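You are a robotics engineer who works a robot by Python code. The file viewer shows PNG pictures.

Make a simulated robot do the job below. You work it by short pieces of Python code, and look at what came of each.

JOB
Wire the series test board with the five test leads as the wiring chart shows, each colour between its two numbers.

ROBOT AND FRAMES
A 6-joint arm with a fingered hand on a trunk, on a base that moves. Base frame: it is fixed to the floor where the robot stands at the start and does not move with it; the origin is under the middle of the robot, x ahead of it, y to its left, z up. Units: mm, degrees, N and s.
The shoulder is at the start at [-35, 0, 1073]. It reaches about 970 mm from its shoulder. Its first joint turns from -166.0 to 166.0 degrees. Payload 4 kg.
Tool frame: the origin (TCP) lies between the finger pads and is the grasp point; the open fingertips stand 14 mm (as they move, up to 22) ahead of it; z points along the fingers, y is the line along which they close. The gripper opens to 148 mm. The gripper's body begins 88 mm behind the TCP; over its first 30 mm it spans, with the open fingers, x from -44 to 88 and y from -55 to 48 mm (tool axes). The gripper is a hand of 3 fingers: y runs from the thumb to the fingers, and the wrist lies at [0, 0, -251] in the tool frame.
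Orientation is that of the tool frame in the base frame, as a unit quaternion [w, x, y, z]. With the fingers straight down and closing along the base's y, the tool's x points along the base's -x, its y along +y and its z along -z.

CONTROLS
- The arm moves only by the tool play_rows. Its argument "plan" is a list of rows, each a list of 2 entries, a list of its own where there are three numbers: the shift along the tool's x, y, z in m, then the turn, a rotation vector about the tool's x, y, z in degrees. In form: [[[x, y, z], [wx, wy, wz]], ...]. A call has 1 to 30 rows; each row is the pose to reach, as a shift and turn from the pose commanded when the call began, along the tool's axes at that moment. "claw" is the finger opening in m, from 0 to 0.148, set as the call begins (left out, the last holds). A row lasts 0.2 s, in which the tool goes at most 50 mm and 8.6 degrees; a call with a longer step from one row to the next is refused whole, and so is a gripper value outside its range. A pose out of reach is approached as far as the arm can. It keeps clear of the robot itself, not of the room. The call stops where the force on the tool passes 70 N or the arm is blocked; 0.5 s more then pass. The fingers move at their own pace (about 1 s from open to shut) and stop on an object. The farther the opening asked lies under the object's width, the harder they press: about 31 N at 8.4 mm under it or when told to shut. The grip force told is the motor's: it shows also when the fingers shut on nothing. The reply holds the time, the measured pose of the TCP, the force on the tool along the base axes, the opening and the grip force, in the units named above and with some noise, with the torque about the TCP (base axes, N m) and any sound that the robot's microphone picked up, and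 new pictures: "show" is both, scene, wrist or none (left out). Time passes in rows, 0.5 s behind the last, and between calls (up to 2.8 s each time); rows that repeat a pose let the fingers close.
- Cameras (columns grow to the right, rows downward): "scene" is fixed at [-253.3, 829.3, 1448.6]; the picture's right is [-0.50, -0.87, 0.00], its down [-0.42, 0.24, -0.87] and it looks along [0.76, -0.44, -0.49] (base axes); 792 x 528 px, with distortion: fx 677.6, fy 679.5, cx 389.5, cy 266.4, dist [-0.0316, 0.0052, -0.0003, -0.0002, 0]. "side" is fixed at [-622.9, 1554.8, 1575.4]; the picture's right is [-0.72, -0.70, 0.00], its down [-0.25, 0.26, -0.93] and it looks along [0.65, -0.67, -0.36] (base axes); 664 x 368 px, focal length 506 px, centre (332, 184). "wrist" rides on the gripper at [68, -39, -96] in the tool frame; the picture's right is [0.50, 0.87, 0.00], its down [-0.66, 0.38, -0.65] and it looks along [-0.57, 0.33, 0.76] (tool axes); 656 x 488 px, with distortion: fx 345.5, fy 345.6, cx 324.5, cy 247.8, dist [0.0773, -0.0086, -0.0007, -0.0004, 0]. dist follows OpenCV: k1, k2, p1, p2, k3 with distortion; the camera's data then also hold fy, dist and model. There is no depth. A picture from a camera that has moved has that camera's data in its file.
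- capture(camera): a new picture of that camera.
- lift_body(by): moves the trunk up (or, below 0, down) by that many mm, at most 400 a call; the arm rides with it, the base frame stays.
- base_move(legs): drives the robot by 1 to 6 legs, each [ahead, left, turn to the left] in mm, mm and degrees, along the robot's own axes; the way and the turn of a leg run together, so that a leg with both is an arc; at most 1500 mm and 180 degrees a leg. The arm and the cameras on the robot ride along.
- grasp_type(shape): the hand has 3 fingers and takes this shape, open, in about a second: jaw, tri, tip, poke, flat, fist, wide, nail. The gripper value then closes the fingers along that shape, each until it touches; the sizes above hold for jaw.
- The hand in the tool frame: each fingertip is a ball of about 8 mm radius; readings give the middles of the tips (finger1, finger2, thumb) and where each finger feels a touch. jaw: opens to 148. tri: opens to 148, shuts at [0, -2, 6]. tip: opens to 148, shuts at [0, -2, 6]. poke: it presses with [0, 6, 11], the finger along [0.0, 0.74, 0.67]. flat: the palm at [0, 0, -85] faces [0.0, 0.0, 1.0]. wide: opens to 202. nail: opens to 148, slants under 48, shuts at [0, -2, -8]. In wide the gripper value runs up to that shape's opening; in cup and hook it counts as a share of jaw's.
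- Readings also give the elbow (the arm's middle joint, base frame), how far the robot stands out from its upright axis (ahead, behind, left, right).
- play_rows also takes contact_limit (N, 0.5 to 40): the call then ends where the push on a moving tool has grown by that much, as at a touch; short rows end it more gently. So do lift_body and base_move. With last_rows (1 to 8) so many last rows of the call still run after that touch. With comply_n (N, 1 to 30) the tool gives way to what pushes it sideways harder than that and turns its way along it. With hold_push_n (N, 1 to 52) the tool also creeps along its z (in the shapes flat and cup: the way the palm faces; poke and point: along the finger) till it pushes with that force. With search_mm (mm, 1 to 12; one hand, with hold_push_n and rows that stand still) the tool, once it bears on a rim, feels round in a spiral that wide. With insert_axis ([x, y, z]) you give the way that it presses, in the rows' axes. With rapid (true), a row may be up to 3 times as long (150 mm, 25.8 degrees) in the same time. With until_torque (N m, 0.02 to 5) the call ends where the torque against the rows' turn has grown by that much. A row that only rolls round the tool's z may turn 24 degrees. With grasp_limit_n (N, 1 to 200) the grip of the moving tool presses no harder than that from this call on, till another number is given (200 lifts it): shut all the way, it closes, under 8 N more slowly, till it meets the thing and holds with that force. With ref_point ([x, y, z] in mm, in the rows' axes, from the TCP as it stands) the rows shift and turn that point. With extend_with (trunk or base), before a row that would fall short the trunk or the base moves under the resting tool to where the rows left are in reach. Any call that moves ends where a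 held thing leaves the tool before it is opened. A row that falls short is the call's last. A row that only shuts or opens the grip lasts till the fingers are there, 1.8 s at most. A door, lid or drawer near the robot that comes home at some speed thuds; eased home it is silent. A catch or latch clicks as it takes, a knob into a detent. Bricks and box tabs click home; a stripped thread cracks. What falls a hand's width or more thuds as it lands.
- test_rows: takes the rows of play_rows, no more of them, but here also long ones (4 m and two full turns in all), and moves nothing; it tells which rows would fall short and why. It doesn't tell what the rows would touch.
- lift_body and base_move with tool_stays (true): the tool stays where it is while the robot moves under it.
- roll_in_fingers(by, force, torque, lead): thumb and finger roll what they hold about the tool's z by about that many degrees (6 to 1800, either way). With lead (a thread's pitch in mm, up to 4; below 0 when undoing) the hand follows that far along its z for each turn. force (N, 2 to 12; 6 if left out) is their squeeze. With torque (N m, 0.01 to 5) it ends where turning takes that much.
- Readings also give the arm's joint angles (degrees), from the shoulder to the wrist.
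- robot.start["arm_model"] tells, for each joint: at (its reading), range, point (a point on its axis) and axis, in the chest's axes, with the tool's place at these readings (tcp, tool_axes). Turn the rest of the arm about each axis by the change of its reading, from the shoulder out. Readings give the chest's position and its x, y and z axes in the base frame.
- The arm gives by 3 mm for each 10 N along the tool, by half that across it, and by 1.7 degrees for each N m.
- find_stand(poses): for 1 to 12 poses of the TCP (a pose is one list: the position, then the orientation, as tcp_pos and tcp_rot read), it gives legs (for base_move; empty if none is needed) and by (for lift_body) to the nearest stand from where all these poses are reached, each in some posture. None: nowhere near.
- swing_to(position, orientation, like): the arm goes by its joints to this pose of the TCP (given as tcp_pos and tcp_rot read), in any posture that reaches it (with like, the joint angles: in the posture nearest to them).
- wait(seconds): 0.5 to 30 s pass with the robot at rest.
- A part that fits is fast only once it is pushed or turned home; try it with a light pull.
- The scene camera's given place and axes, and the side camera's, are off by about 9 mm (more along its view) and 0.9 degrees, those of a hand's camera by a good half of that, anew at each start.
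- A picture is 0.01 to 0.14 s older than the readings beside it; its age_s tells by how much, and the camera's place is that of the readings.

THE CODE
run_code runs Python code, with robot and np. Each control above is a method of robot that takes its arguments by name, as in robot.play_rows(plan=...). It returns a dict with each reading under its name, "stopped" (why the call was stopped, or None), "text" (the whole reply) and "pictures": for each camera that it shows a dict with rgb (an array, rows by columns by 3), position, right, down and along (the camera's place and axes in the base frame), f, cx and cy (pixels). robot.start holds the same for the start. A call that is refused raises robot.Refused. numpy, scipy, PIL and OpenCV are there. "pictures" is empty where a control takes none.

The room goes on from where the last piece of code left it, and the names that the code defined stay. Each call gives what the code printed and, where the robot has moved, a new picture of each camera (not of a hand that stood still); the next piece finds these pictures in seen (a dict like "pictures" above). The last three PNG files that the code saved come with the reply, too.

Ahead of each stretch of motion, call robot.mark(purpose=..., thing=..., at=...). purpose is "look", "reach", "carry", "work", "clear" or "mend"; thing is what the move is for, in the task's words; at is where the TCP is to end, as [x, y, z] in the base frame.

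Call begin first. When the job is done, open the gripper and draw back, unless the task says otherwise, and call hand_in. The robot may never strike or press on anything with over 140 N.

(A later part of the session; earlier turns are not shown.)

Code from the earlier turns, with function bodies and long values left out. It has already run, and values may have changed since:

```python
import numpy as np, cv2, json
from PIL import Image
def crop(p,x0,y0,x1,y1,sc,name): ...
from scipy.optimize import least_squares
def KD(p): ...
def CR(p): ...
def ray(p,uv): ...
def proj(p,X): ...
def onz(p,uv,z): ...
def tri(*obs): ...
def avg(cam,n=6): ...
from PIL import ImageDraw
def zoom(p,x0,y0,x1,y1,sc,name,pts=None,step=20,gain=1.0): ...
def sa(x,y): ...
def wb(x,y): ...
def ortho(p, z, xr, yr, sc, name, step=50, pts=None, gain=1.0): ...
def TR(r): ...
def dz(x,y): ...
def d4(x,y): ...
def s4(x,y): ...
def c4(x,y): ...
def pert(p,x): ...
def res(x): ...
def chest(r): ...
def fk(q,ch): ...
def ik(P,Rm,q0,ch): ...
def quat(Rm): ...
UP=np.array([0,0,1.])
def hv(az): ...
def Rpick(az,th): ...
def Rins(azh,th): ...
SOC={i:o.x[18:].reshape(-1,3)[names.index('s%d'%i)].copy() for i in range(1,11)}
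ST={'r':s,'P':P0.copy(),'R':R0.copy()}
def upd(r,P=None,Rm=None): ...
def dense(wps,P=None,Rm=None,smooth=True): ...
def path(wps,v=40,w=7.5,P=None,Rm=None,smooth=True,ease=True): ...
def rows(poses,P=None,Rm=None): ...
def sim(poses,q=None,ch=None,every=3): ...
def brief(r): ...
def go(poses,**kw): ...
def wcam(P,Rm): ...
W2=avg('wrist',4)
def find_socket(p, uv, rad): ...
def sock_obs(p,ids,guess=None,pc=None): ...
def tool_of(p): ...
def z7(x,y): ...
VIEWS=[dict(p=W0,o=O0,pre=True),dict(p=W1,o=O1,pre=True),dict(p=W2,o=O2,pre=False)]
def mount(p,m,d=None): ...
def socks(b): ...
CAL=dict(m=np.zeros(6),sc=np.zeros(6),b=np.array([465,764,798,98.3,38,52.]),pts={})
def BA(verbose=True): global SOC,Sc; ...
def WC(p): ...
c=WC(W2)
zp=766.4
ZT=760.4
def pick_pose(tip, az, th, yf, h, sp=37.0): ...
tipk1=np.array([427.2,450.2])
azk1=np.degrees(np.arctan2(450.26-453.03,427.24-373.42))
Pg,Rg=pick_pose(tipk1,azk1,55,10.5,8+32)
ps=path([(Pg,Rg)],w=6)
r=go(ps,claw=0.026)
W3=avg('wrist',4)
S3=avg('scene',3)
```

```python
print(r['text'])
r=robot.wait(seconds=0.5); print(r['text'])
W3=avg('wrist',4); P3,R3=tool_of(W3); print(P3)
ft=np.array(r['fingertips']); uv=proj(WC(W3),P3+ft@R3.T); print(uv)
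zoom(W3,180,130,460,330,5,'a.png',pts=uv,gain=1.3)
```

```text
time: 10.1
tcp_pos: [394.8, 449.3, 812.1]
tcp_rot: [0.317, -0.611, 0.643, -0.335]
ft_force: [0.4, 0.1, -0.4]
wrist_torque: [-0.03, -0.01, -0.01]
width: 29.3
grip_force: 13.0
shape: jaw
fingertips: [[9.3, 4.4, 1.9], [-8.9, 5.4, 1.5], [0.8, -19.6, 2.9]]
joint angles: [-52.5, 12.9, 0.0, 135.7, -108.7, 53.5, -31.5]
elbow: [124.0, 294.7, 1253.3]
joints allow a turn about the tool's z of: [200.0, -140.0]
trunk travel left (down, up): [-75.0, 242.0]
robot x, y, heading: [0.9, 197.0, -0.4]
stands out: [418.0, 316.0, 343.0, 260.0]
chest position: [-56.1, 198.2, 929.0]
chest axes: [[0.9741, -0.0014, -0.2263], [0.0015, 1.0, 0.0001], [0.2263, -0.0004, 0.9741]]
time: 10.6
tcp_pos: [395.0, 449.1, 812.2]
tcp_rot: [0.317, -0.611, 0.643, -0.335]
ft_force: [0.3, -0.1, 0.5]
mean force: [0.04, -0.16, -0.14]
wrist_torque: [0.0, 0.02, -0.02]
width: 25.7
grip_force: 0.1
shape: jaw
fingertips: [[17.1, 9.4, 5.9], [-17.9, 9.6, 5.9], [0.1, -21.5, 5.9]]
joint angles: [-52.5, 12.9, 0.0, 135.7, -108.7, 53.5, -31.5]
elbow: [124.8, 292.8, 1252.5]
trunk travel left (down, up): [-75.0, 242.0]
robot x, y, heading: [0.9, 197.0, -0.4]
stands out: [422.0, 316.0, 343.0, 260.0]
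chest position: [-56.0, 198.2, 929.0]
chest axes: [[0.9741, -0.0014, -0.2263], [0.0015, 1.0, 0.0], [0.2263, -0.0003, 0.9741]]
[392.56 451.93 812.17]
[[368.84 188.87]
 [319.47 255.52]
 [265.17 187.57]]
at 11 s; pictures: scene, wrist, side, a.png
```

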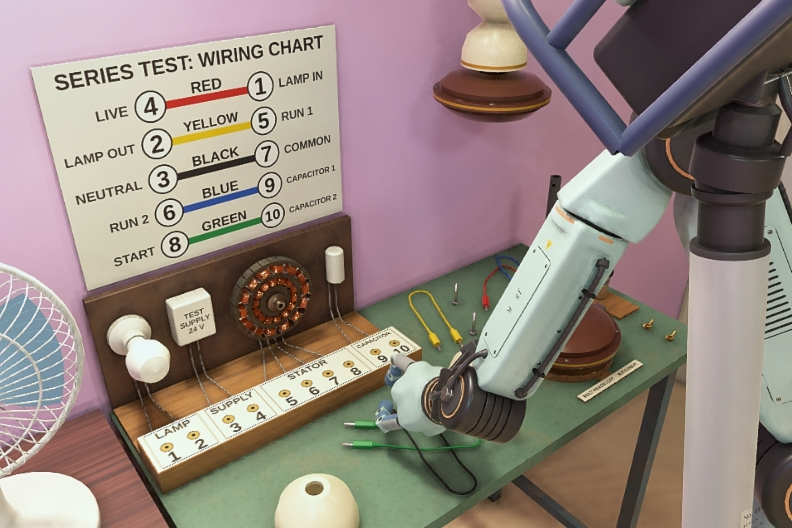

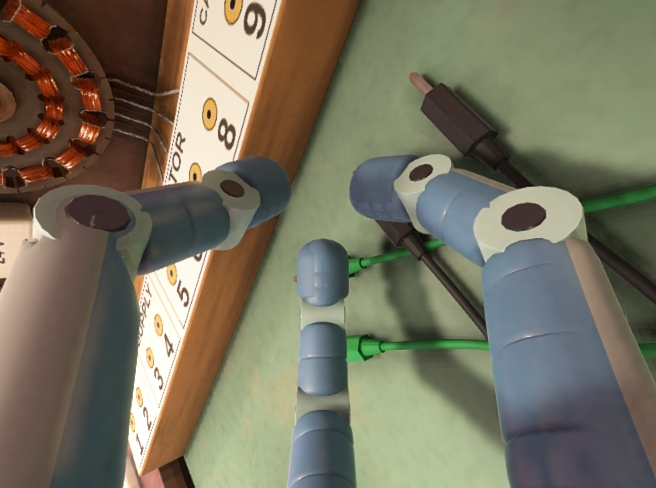

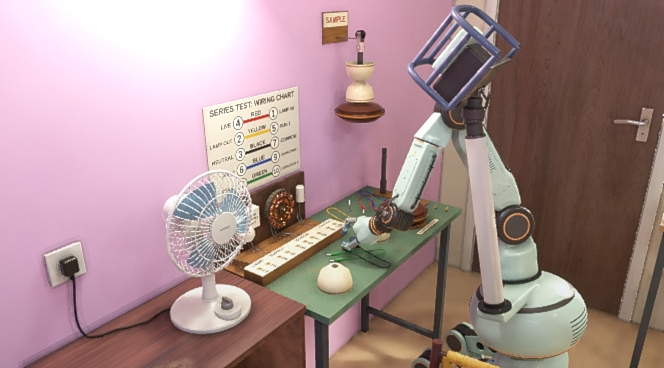

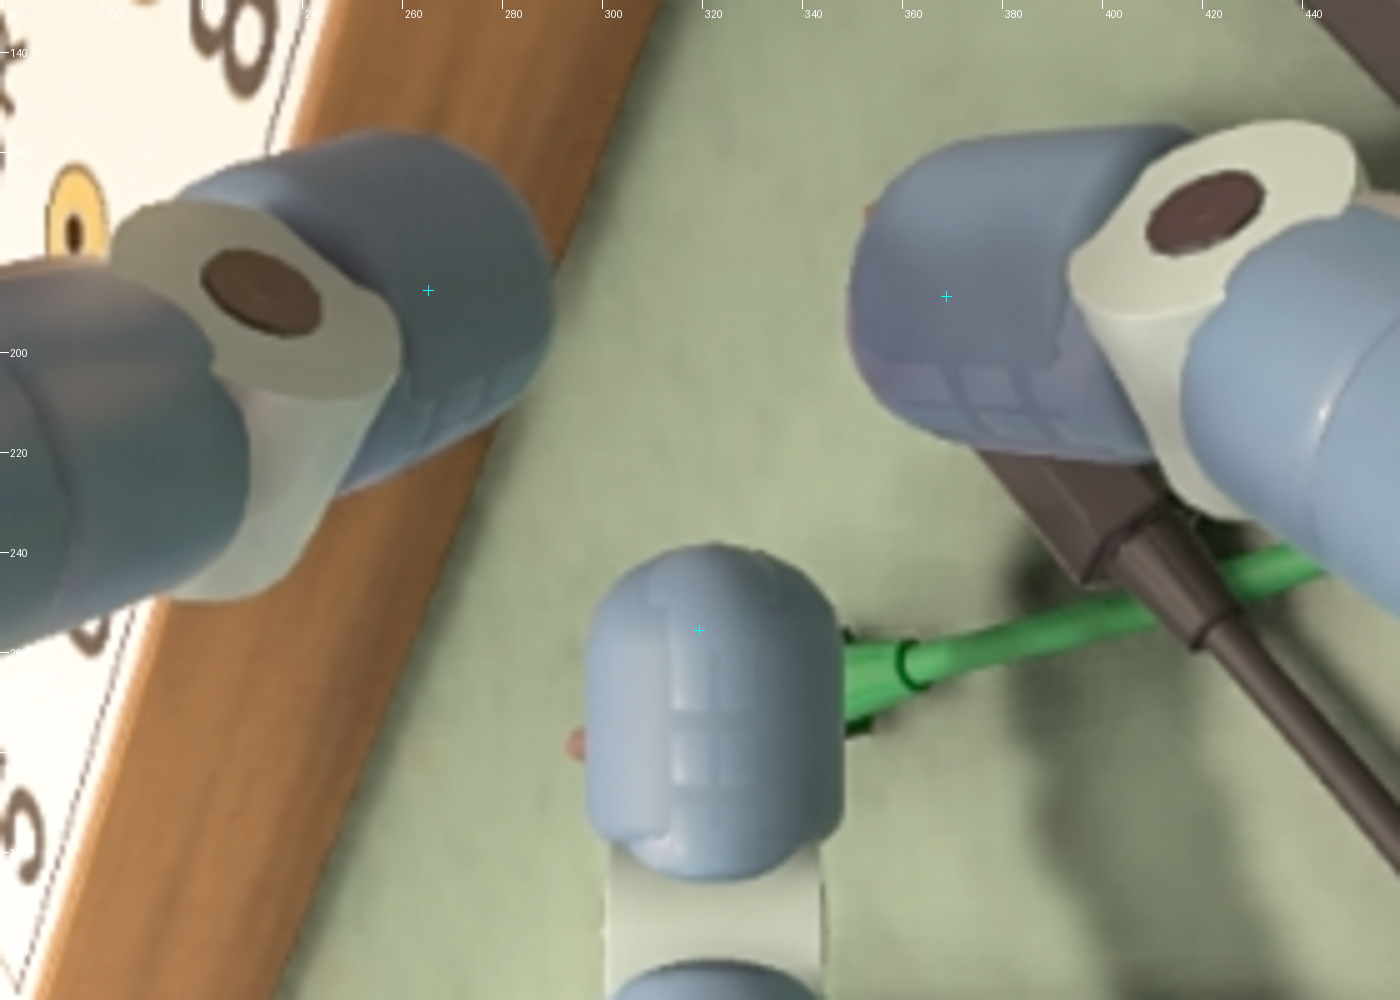

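```python
def add_view(p,ids,extra={},ba=True,name='a.png',box=None):
    c=WC(p); o_={}
    for i in ids:
        # ring outline measured in the plate's own plane
        o_['s%d'%i]=proj(c,ring(c,SOC[i]))
    o_.update(extra); VIEWS.append(dict(p=p,o=o_,pre=False))
    if ba: BA()
    return o_
def samp(c,P):
    uv=np.atleast_2d(proj(c,P.reshape(-1,3))).astype('f4')
    return cv2.remap(c['rgb'].astype('f4'),uv[:,0].reshape(P.shape[:-1]),uv[:,1].reshape(P.shape[:-1]),cv2.INTER_LINEAR)
def ring(c,X,verbose=True):
    X=np.array(X,float); X0=X.copy()
    an=np.linspace(0,2*np.pi,72,endpoint=False); D=np.stack([np.cos(an),np.sin(an),0*an],1)
    for it,(lo,hi) in enumerate([(4,16),(5,13),(6,12)]):
        t=np.linspace(lo,hi,80); v=samp(c,X+D[:,None,:]*t[None,:,None])[...,2]
        g=np.gradient(cv2.GaussianBlur(v,(9,1),2),axis=1); k=g.argmax(1); gm=g.max(1)
        ok=(gm>.35*np.percentile(gm,80))&(k>1)&(k<78); Q=(X+D*t[k][:,None])[ok][:,:2]
        o=least_squares(lambda x:np.linalg.norm(Q-x[:2],axis=1)-x[2],[X[0],X[1],9],loss='cauchy',f_scale=.25); X[:2]=o.x[:2]
    if verbose: print('ring',X,'d',(X-X0)[:2],'r %.2f'%o.x[2],'inl',int((np.abs(o.fun)<.4).sum()))
    return X
zoom(W3,395,55,525,185,8,'b.png',gain=1.8,step=10)
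zoom(W3,335,320,405,375,12,'c.png',gain=1.2,step=10)
o_=add_view(W3,[8,4,3],dict(k2=(411.5,72.5)))
zoom(W3,100,0,300,420,3,'a.png',pts=[proj(WC(W3),SOC[i]) for i in range(1,10)])
```

```text
ring [505.07 474.9  800.76] d [-0.35  0.23] r 8.54 inl 68
ring [481.2  640.09 800.76] d [-0.28  1.12] r 8.66 inl 44
ring [475.47 677.28 800.76] d [-0.53  0.72] r 8.52 inl 36
0 [-0.79  0.51 -0.05 -0.03  0.01 -0.07] rms 0.34
1 [-1.09  0.56 -0.02  0.03  0.06 -0.05] rms 0.18
2 [ 0.07 -0.14  0.11 -0.03 -0.03  0.  ] rms 0.14
3 [ 0.05  0.07 -0.02  0.   -0.   -0.01] rms 0.11
scene rms 0.14
mount [-4.57  5.35 -0.01  0.03  0.19  0.36] sd [1.36 1.28 1.23 0.12 0.13 0.16]
scene [-8.43  1.15 -2.72  0.21  0.07  0.47]
board [462.31 764.92 800.31  98.3   37.91  52.02] sd [1.27 2.27 1.26 0.19 0.18 0.27] odo [-0.89  0.51 -0.05]
{'k1': [426.5, 449.7, 766.4], 'k2': [427.9, 403.3, 766.1], 'ytip1': [503.2, 304.7, 766.1], 'ytip2': [493.8, 265.8, 766.1], 'rtip': [562.8, 164.2, 766.1], 'tablecorner': [745.1, -68.8, 763.6], 'bolt1': [616.1, 195.7, 763.5], 'bolt2': [521.1, 224.0, 761.9], 'shaft': [411.3, 124.1, 885.3], 'dome': [400.0, 299.4, 825.2], 'platecorner': [484.2, 353.0, 799.5], 'platec2': [561.2, 364.8, 799.9], 'rodtop': [629.1, -31.1, 967.0], 'g1': [421.7, 523.8, 765.9], 'g2': [386.6, 544.3, 766.1]}
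at 11 s; pictures: b.png, c.png, a.png
```

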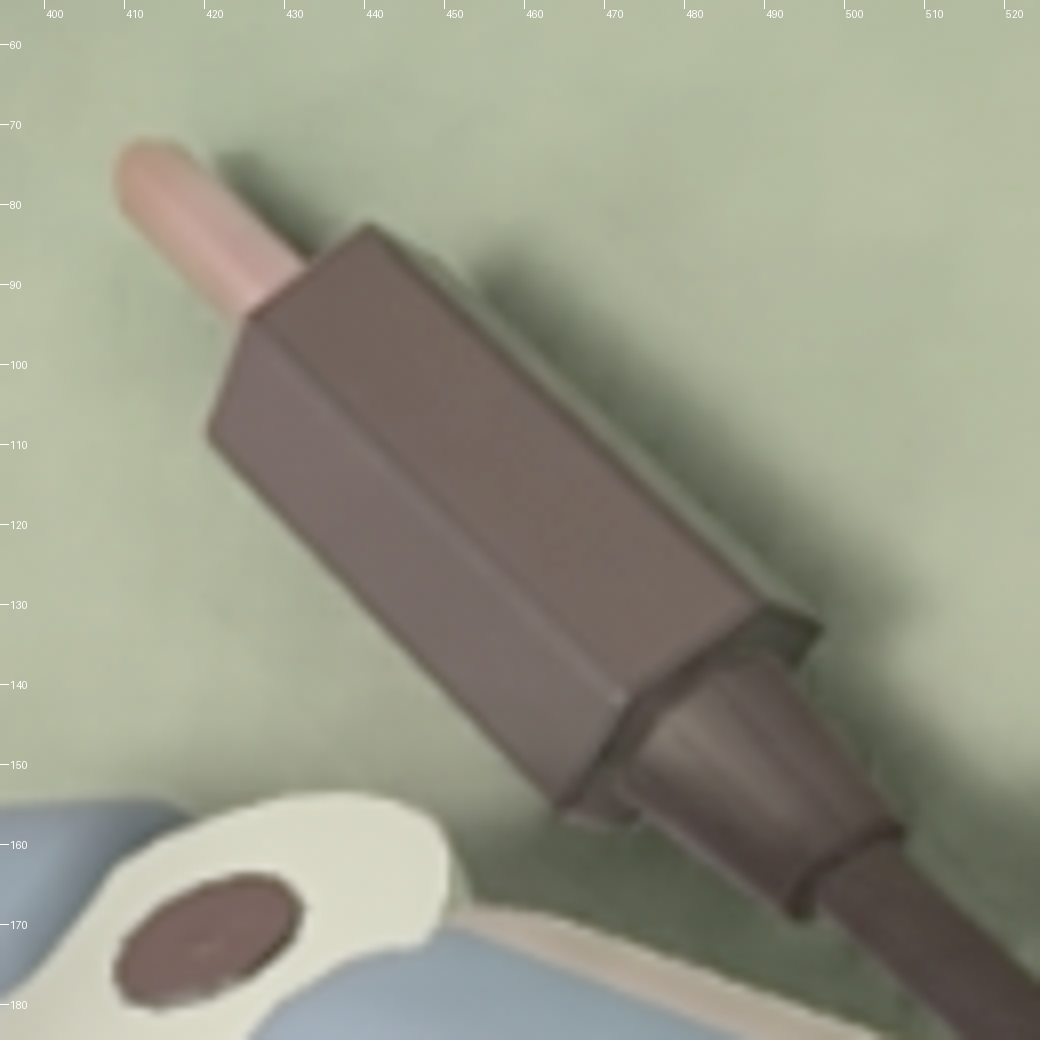

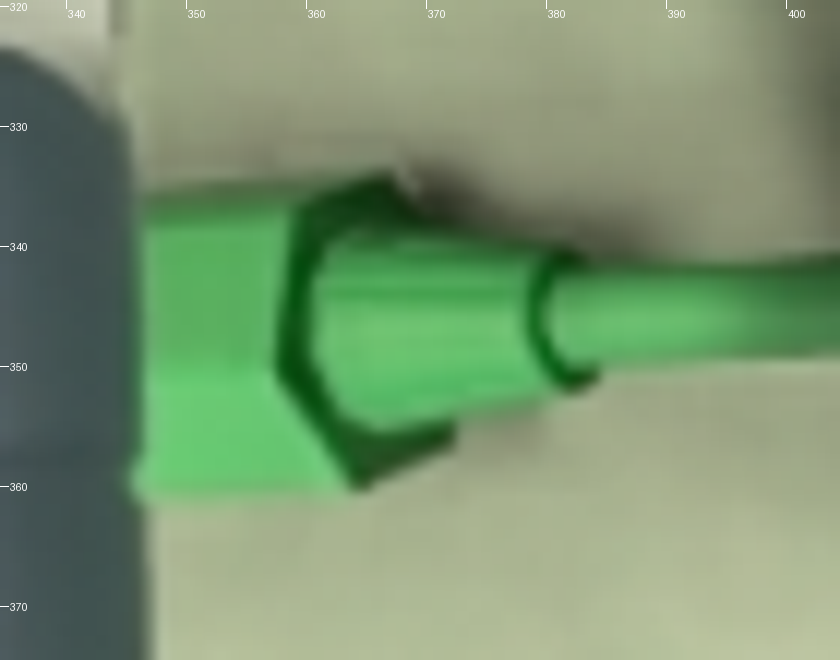

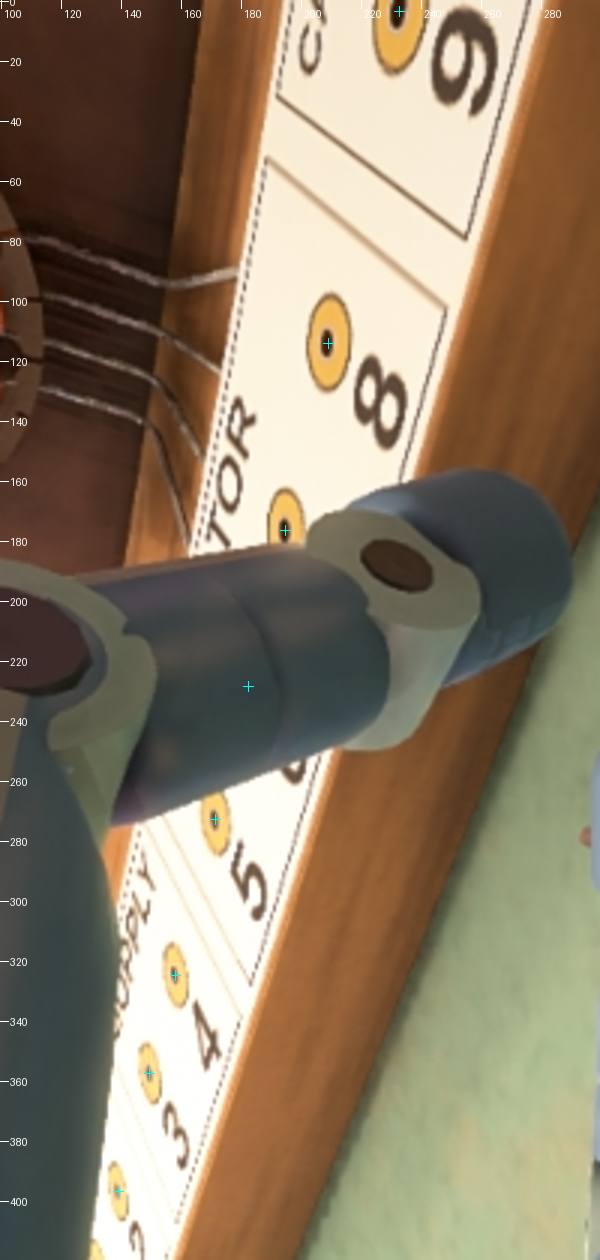

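```python
def z8(x,y): return np.array([395+x/8-.5,55+y/8-.5])
c=WC(W3)
pp=[(250,318,0,0),(370,224,0,-60),(206,434,0,60),(624,700,1,0),(768,604,1,-60),(556,806,1,60),(822,630,1,-120)]
def f(x):
    tip=np.array([x[0],x[1],766.1]);a=hv(x[2]);l=hv(x[2]+90);r=[]
    for u,v,k,an in pp:
        an=np.radians(an+x[6]); X=tip-a*(x[3]+k*x[4])+x[5]*(np.cos(an)*UP+np.sin(an)*l); r+=list(proj(c,X)-z8(u,v))
    r+=list(proj(c,tip-2*a)-z8(146,172)); r+=list(proj(c,tip-x[7]*a)-z8(852,872))
    return r
o_=least_squares(f,[428,403,-6,16,27,6.3,0,54]); print(o_.x,np.std(o_.fun))
# knuckle places: side hub caps of thumb and finger1 lie 10 mm off their planes
P3,R3=tool_of(W3)
for nm,uv,azf,sg in [('f1 pip',(523,217),30,-1),('f1 dip',(420.5,172),30,-1),('th pip',(98,213),-90,1),('th dip',(231.5,188),-90,1)]:
    o,d=ray(c,uv); o=R3.T@(o-P3); d=R3.T@d; n=hv(azf+90*sg); X=o+d*(10-o@n)/(d@n); print(nm,'r %.1f z %.1f'%(X@hv(azf),X[2]))
```

```text
[428.46 403.65  -5.72  16.42  27.13   6.33  -0.09  53.77] 0.3365016180411985
f1 pip r 50.1 z -43.4
f1 dip r 37.2 z -14.0
th pip r 51.2 z -42.2
th dip r 31.4 z -16.5
at 11 s; pictures: none, as the robot has not moved
```

```python
c=WC(W2); t1=onz(c,z7(56,532),766.1); e1=onz(c,z7(502,718),766.1); print(t1,e1,onz(WC(W3),(180+1212/5-.5,130+633/5-.5),766.1))
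tipk1=t1[:2]+[0.3,0]; ZT=760.6
P3,R3=tool_of(W3)
def lin(Pa,Pb,Rm,step):
    n=max(1,int(np.ceil(np.linalg.norm(Pb-Pa)/step))); return [(Pa+(Pb-Pa)*(i+1)/n,Rm) for i in range(n)]
off=(ST['P']-P3); print('cmd-meas',off)
ST['P'],ST['R']=P3,R3
Pa,Rg=pick_pose(tipk1,azk1,55,9.5,8+4,sp=29); Pa=Pa+Rg[:,0]*0.4
ps=path([(Pa,Rg)],v=8)
robot.mark(purpose='reach',thing='black test lead, first plug',at=(Pa-[0,0,4]).tolist())
r=go(ps)
r=go(lin(Pa,Pa-[0,0,7],Rg,0.6),contact_limit=2)
W4=avg('wrist',3); P4,R4=tool_of(W4); print(P4,Pa,[P4+R4@np.array(t) for t in r['fingertips']])
zoom(W4,180,110,480,330,5,'a.png',gain=1.4)
```

```text
[426.62 449.94 766.1 ] [372.93 452.7  766.1 ] [373.33 453.13 766.1 ]
cmd-meas [ 2.24 -2.63 -0.07]
stopped None | time 12.0 | tcp_pos [399.6, 450.0, 783.1] | tcp_rot [0.317, -0.611, 0.643, -0.335] | ft_force [-0.3, 0.2, 1.1] | wrist_torque [0.03, 0.01, 0.04] | width 25.9 | grip_force 0.0 | fingertips [[17.9, 11.1, 6.3], [-18.5, 10.0, 5.0], [0.1, -21.5, 5.9]] | joint angles [-50.8, 17.6, 0.0, 135.5, -113.5, 54.3, -26.0] | joints allow a turn about the tool's z of [190.0, -140.0] | trunk travel left (down, up) [-75.0, 242.0] | robot x, y, heading [0.9, 197.0, -0.4] | chest position [-56.1, 198.2, 929.0]
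stopped stopped in row 8: the force on the tool changed by as much as was asked; the commanded pose now lies on the row's line, as far along as the tool got | time 14.0 | tcp_pos [400.3, 450.3, 780.9] | tcp_rot [0.318, -0.611, 0.643, -0.335] | ft_force [-0.5, 0.2, 2.4] | wrist_torque [0.03, 0.02, -0.03] | width 25.5 | grip_force 0.1 | fingertips [[18.3, 10.6, 5.9], [-18.5, 10.0, 5.0], [0.1, -21.5, 5.9]] | joint angles [-50.8, 17.9, 0.0, 135.5, -113.7, 54.4, -25.5] | joints allow a turn about the tool's z of [190.0, -140.0] | trunk travel left (down, up) [-76.0, 241.0] | robot x, y, heading [0.9, 197.0, -0.4] | chest position [-56.1, 198.1, 929.0] | stopped in row 8 the force on the tool changed by as much as was asked; the commanded pose now lies on the row's line, as far along as the tool got
[398.96 451.61 780.43] [398.47 451.   783.82] [array([396.71, 433.4 , 768.37]), array([398.29, 470.17, 769.37]), array([416.11, 450.59, 794.63])]
at 14 s; pictures: scene, wrist, side, a.png
```

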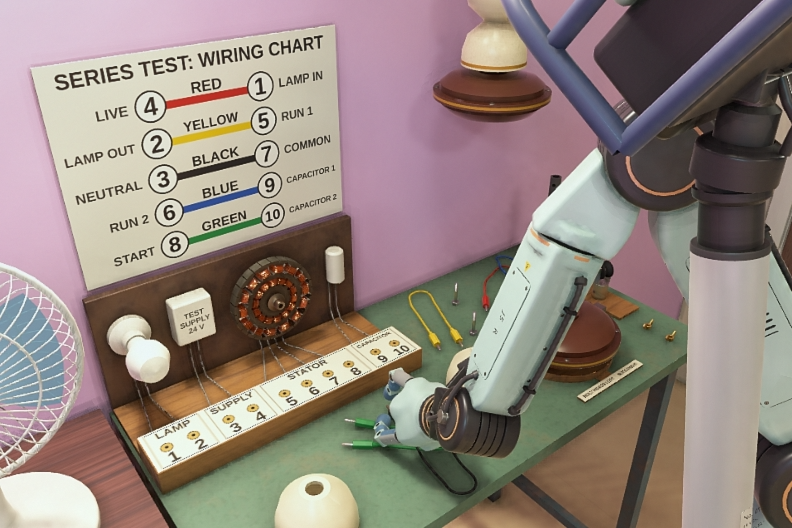

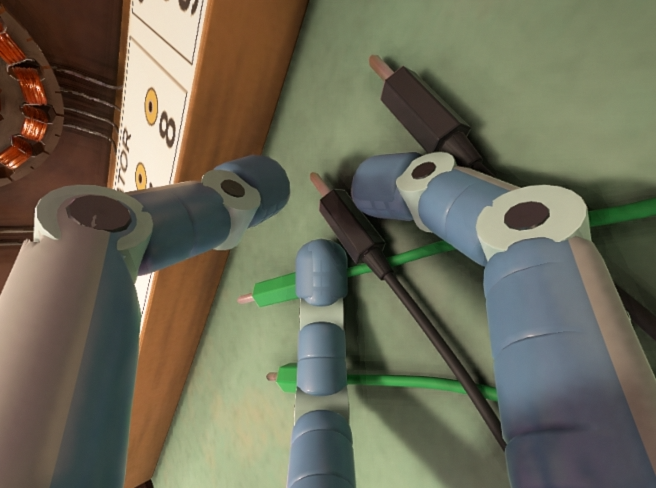

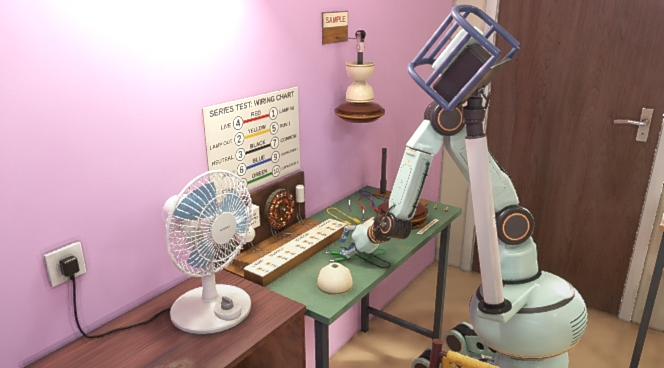

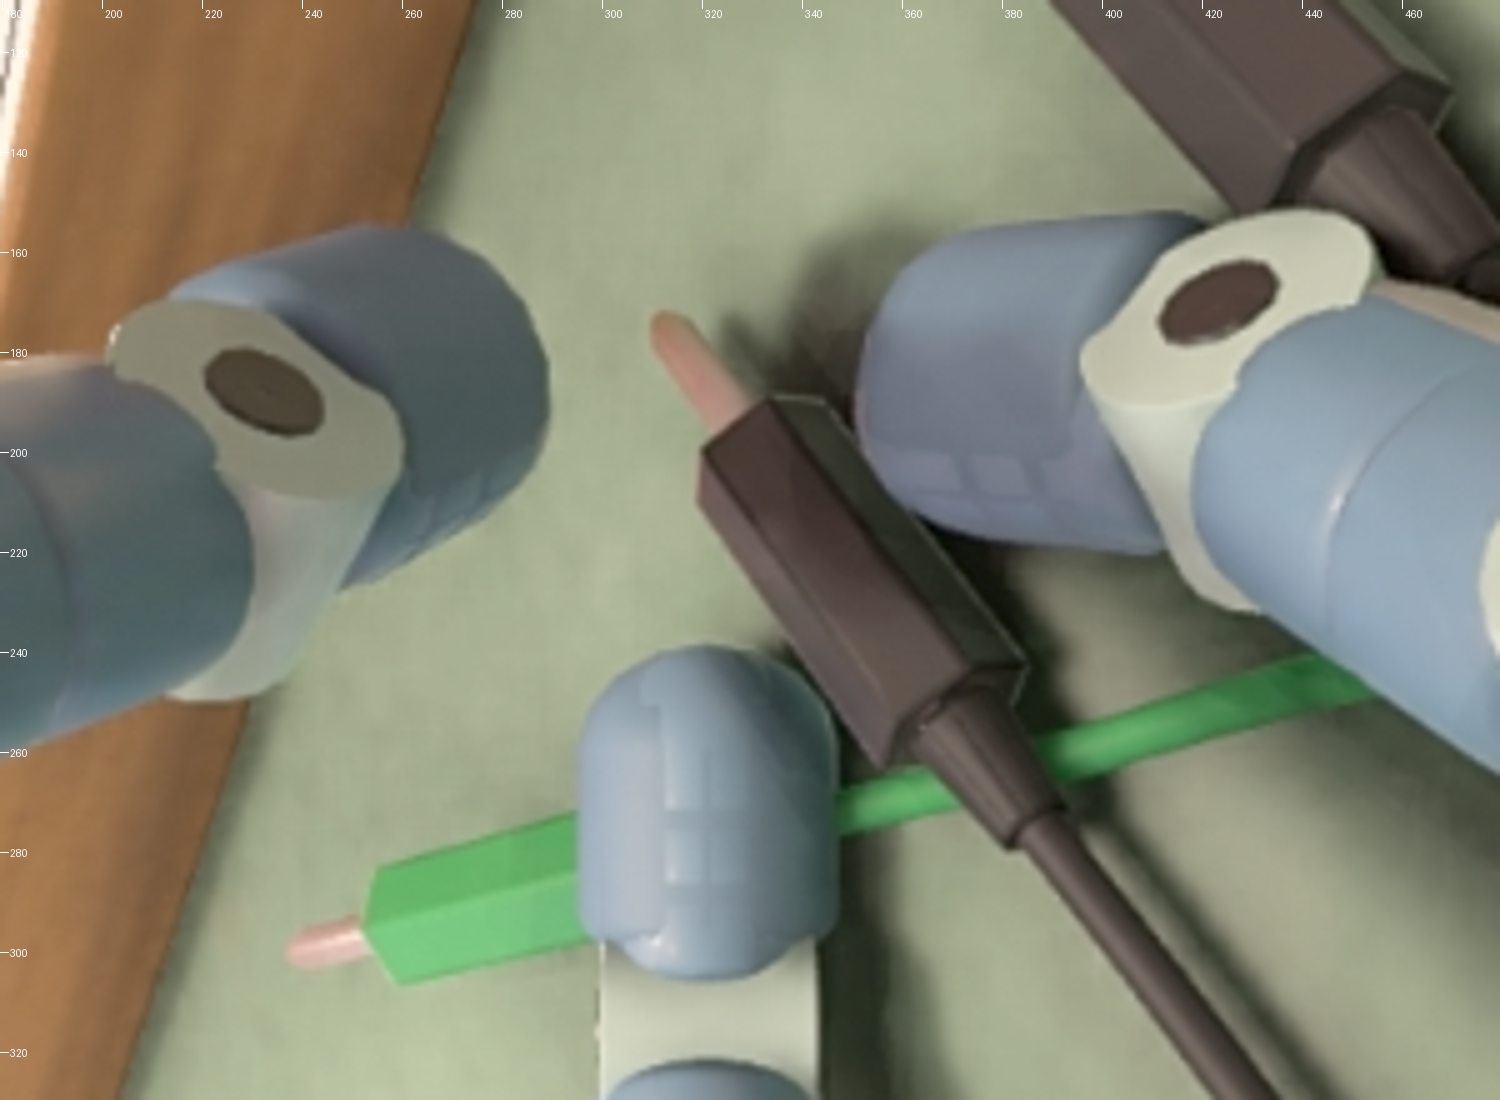

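```python
def plug_lines(tip,a,up):
    l=np.cross(up,a); L=[]
    H=lambda s_:[tip-a*s_+6.33*(np.cos(t)*up+np.sin(t)*l) for t in np.arange(6)*np.pi/3]
    A,B=H(16.4),H(43.55)
    for i in range(6): L+=[(A[i],A[(i+1)%6]),(B[i],B[(i+1)%6]),(A[i],B[i])]
    L+=[(tip,tip-a*16.4),(tip-a*43.55,tip-a*53.8)]
    return L
def overlay(c,box,sc,name,plugs=[],pts=None,gain=1.5,step=10):
    x0,y0,x1,y1=box; zoom(c,x0,y0,x1,y1,sc,name,pts=None if pts is None else proj(c,pts),gain=gain,step=step)
    im=Image.open(name); d=ImageDraw.Draw(im)
    for pl in plugs:
        for A,B in plug_lines(*pl):
            uv=(proj(c,[A,B])-[x0,y0]+.5)*sc; d.line(uv.ravel().tolist(),fill=(0,255,255))
    im.save(name)
c=WC(W4)
overlay(c,(220,140,440,320),6,'a.png',[(np.r_[tipk1,766.1],hv(azk1),UP),(CAL['pts']['g1'],hv(57.8),UP)],pts=[P4+R4@np.array(t) for t in r['fingertips']])
print(r['text'])
```

```text
time: 14.0
tcp_pos: [400.3, 450.3, 780.9]
tcp_rot: [0.318, -0.611, 0.643, -0.335]
ft_force: [-0.5, 0.2, 2.4]
wrist_torque: [0.03, 0.02, -0.03]
width: 25.5
grip_force: 0.1
shape: jaw
fingertips: [[18.3, 10.6, 5.9], [-18.5, 10.0, 5.0], [0.1, -21.5, 5.9]]
joint angles: [-50.8, 17.9, 0.0, 135.5, -113.7, 54.4, -25.5]
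elbow: [142.4, 314.7, 1236.1]
joints allow a turn about the tool's z of: [190.0, -140.0]
trunk travel left (down, up): [-76.0, 241.0]
robot x, y, heading: [0.9, 197.0, -0.4]
stands out: [427.0, 317.0, 343.0, 260.0]
chest position: [-56.1, 198.1, 929.0]
chest axes: [[0.9741, -0.0014, -0.2262], [0.0015, 1.0, 0.0001], [0.2262, -0.0004, 0.9741]]
stopped in row 8: the force on the tool changed by as much as was asked; the commanded pose now lies on the row's line, as far along as the tool got
at 14 s; pictures: a.png
```

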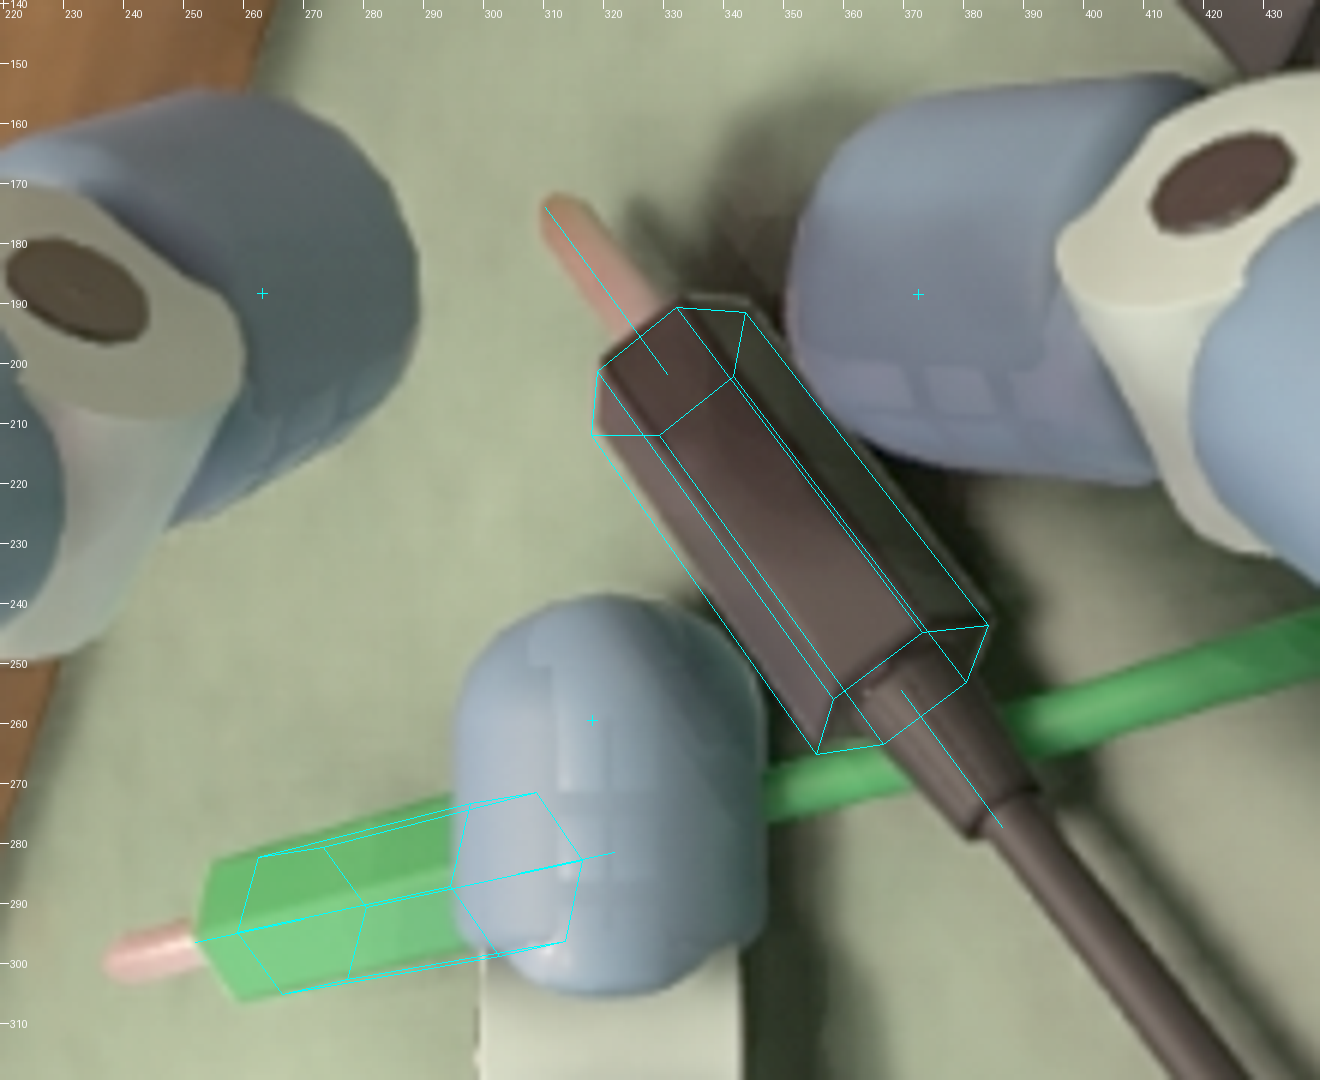

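```python
ST['P'],ST['R']=P4.copy(),Rg
Pb=P4-hv(azk1)*6.3+[0,-0.3,-0.5]
r=go(lin(P4,Pb,Rg,1.6)+[(Pb,Rg)],claw=0.021)
def look(n=3):
    global Wl,Pl,Rl,cl
    Wl=avg('wrist',n); Pl,Rl=tool_of(Wl); cl=WC(Wl); ft=[Pl+Rl@np.array(t) for t in ST['r']['fingertips']]
    print('tool',Pl,'cmd',ST['P'],'tips',np.round(ft,1).tolist()); return ft
ft=look()
overlay(cl,(220,140,440,320),6,'a.png',[(np.r_[tipk1,766.1],hv(azk1),UP)],pts=ft)
```

```text
stopped None | time 15.3 | tcp_pos [393.0, 451.5, 780.4] | tcp_rot [0.317, -0.61, 0.644, -0.335] | ft_force [0.1, -0.6, 1.2] | wrist_torque [0.01, 0.01, 0.01] | width 20.7 | grip_force 0.1 | fingertips [[16.0, 10.0, 6.0], [-15.7, 9.0, 6.2], [-0.2, -17.4, 5.5]] | joint angles [-51.7, 17.8, 0.0, 136.1, -113.2, 55.0, -25.1] | joints allow a turn about the tool's z of [190.0, -140.0] | trunk travel left (down, up) [-76.0, 241.0] | robot x, y, heading [0.9, 197.0, -0.4] | chest position [-56.0, 198.2, 929.0]
tool [391.27 450.99 779.92] cmd [392.66 451.63 779.93] tips [[389.6, 435.0, 768.3], [392.0, 466.7, 769.0], [405.7, 450.4, 791.0]]
at 15 s; pictures: scene, wrist, side, a.png
```

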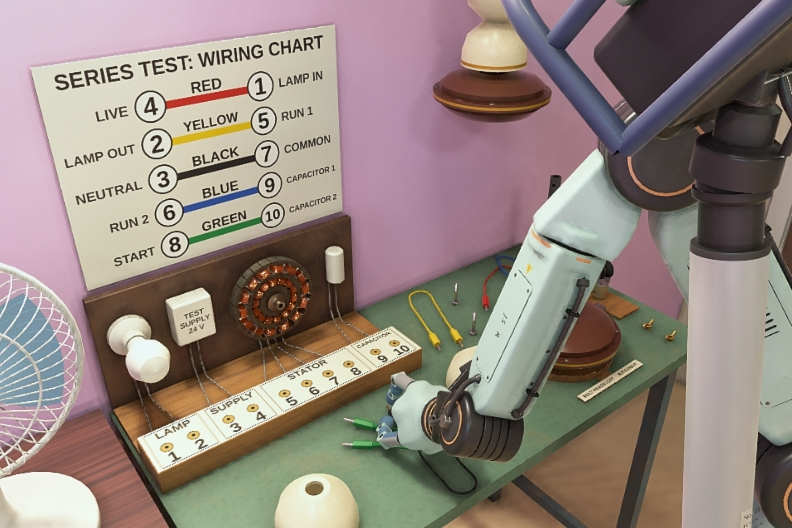

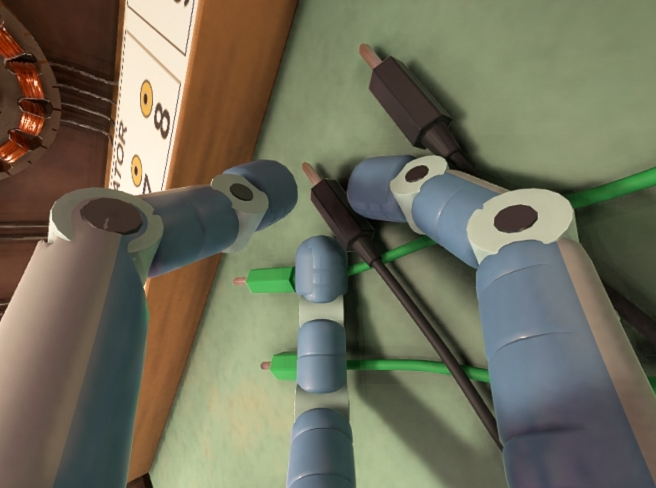

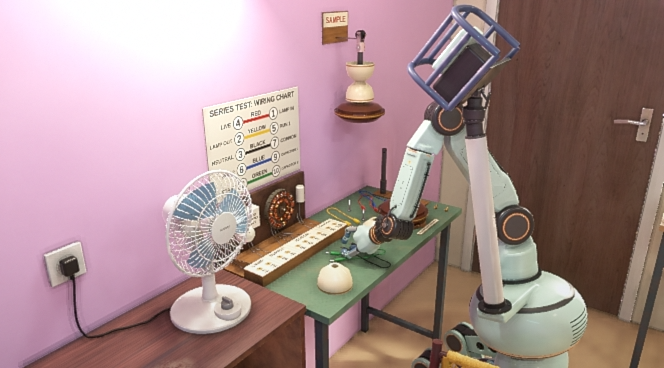

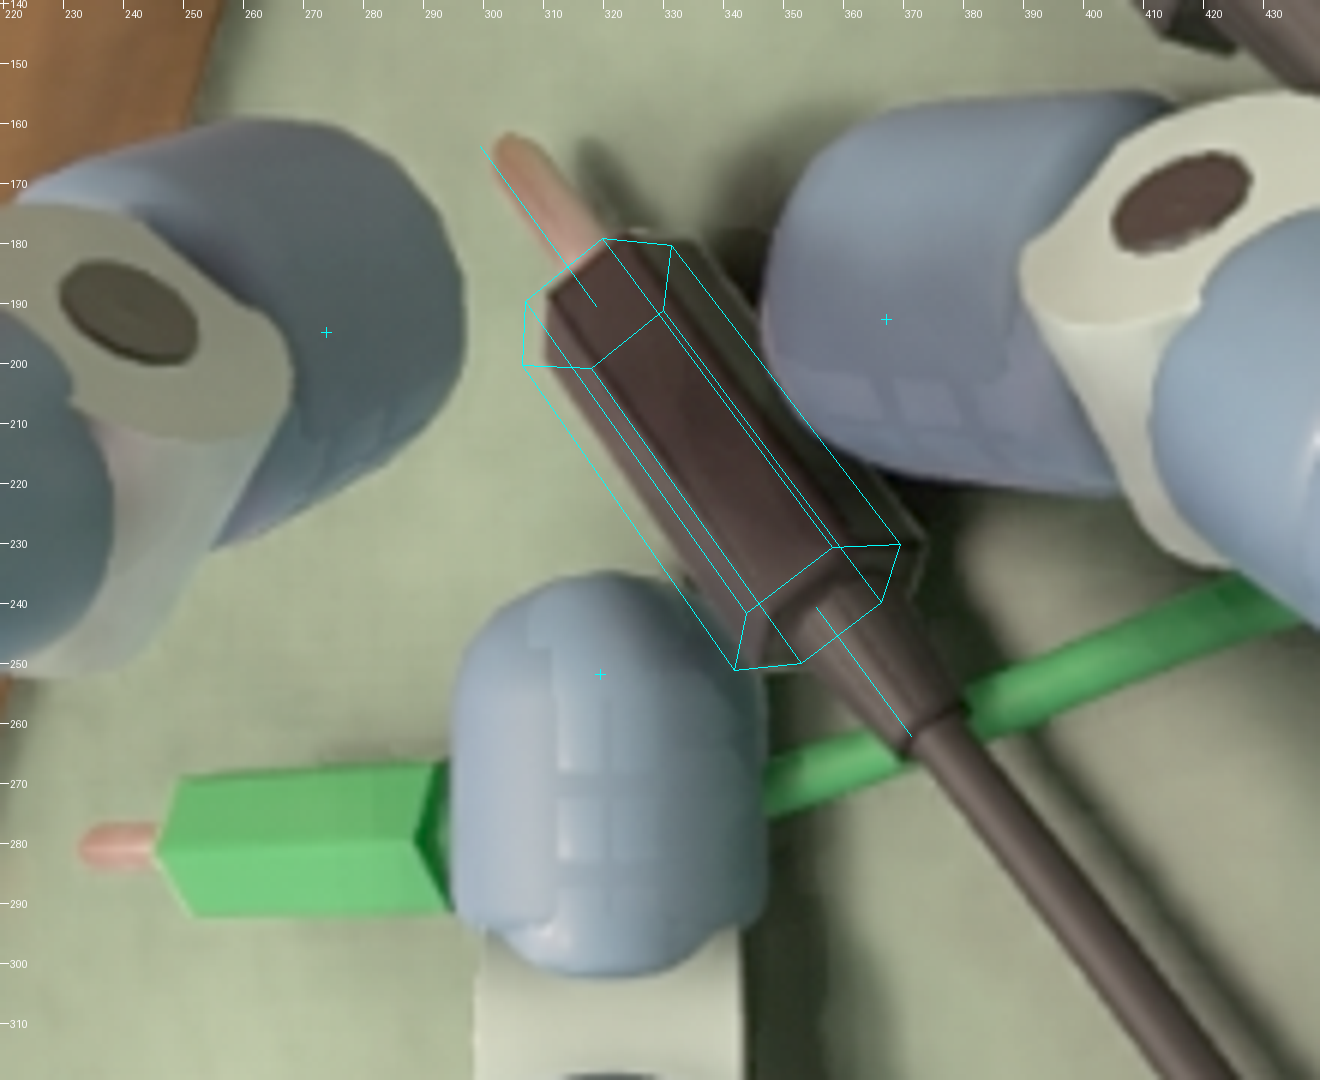

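```python
Pb=ST['P'].copy()
Pc=Pb+[-0.3,0,-1.4]
r=go(lin(Pb,Pc,Rg,0.7)+[(Pc,Rg)]*4,claw=0.0,grasp_limit_n=20)
ft=look()
overlay(cl,(220,140,440,320),6,'a.png',[(np.r_[tipk1,766.1],hv(azk1),UP)],pts=ft)
```

```text
stopped None | time 17.8 | tcp_pos [392.0, 450.0, 779.1] | tcp_rot [0.317, -0.611, 0.643, -0.335] | ft_force [-0.9, -0.6, 1.1] | mean force [-0.09, 0.26, 1.02] | wrist_torque [0.0, -0.01, -0.01] | width 0.0 | grip_force 18.1 | fingertips [[9.1, 3.6, 5.8], [-9.7, 4.3, 5.1], [0.1, -1.7, 5.4]] | joint angles [-51.6, 18.1, 0.0, 136.2, -113.4, 55.1, -24.8] | joints allow a turn about the tool's z of [190.0, -140.0] | trunk travel left (down, up) [-76.0, 241.0] | robot x, y, heading [0.9, 197.0, -0.4] | chest position [-56.1, 198.2, 929.0]
tool [392.11 451.27 778.11] cmd [392.36 451.63 778.53] tips [[394.3, 442.0, 771.8], [394.3, 460.9, 771.7], [397.5, 450.9, 776.4]]
at 18 s; pictures: scene, wrist, side, a.png
```

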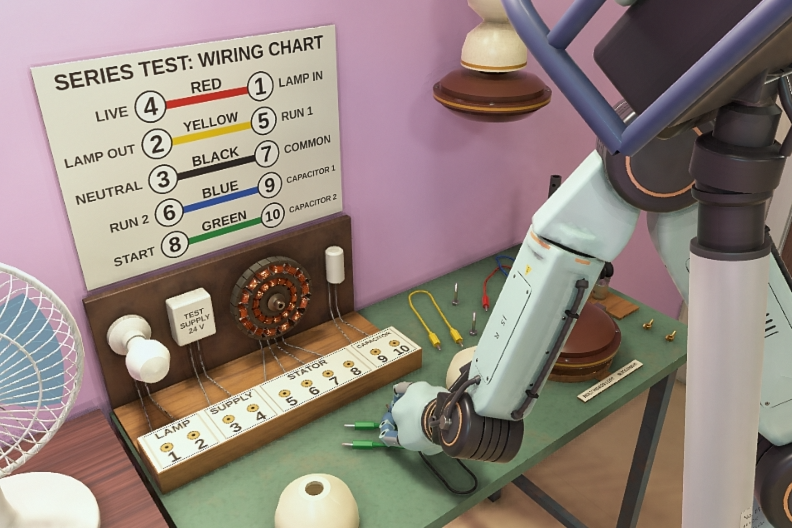

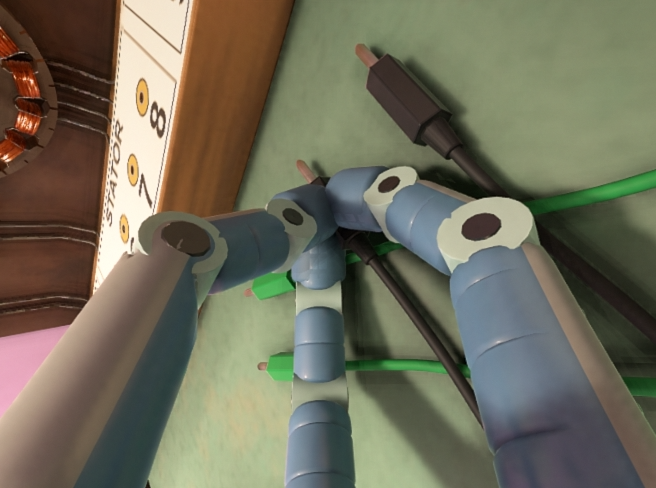

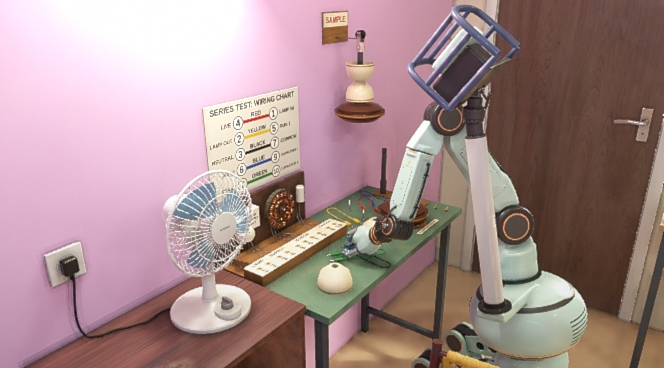

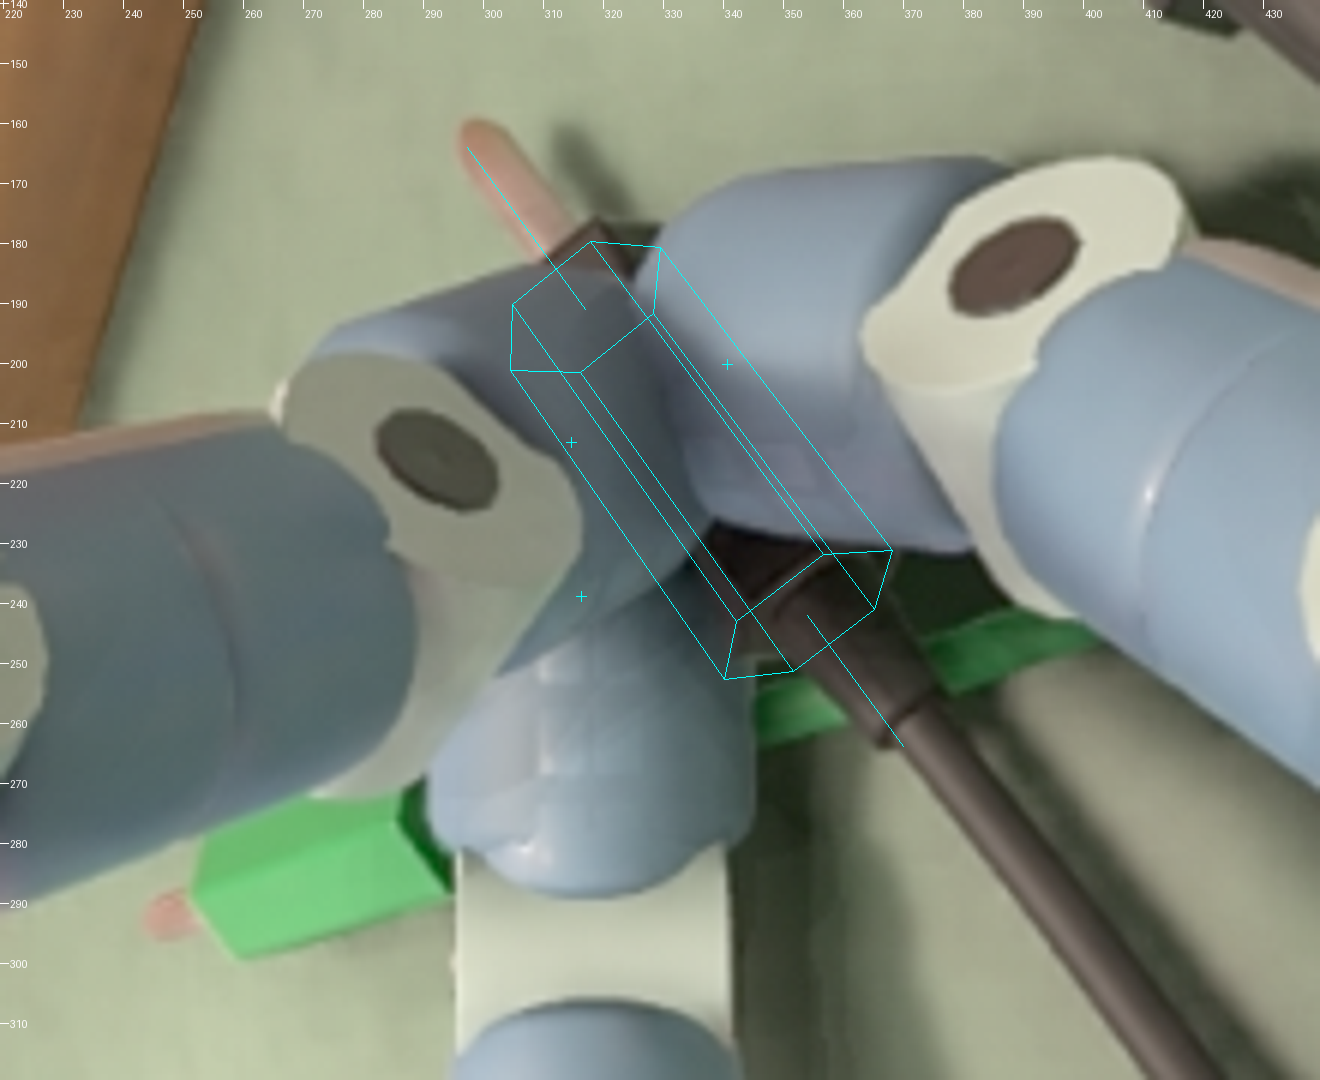

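```python
print(r['text']); print(r.keys())
Sx=avg('scene',4); zoom(Sx,335,365,455,465,10,'b.png',gain=1.3,step=10)
Dx=avg('side',4); zoom(Dx,320,215,400,275,14,'c.png',gain=1.3,step=10)
```

```text
time: 17.8
tcp_pos: [392.0, 450.0, 779.1]
tcp_rot: [0.317, -0.611, 0.643, -0.335]
ft_force: [-0.9, -0.6, 1.1]
mean force: [-0.09, 0.26, 1.02]
wrist_torque: [0.0, -0.01, -0.01]
width: 0.0
grip_force: 18.1
shape: jaw
fingertips: [[9.1, 3.6, 5.8], [-9.7, 4.3, 5.1], [0.1, -1.7, 5.4]]
joint angles: [-51.6, 18.1, 0.0, 136.2, -113.4, 55.1, -24.8]
elbow: [142.9, 318.1, 1234.7]
joints allow a turn about the tool's z of: [190.0, -140.0]
trunk travel left (down, up): [-76.0, 241.0]
robot x, y, heading: [0.9, 197.0, -0.4]
stands out: [409.0, 316.0, 343.0, 260.0]
chest position: [-56.1, 198.2, 929.0]
chest axes: [[0.9741, -0.0014, -0.2263], [0.0014, 1.0, 0.0], [0.2263, -0.0003, 0.9741]]
dict_keys(['stopped', 'text', 'time', 'tcp_pos', 'tcp_rot', 'ft_force', 'mean force', 'wrist_torque', 'width', 'grip_force', 'shape', 'fingertips', 'joint angles', 'elbow', "joints allow a turn about the tool's z of", 'trunk travel left (down, up)', 'robot x, y, heading', 'stands out', 'chest position', 'chest axes', 'pictures'])
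at 18 s; pictures: b.png, c.png
```

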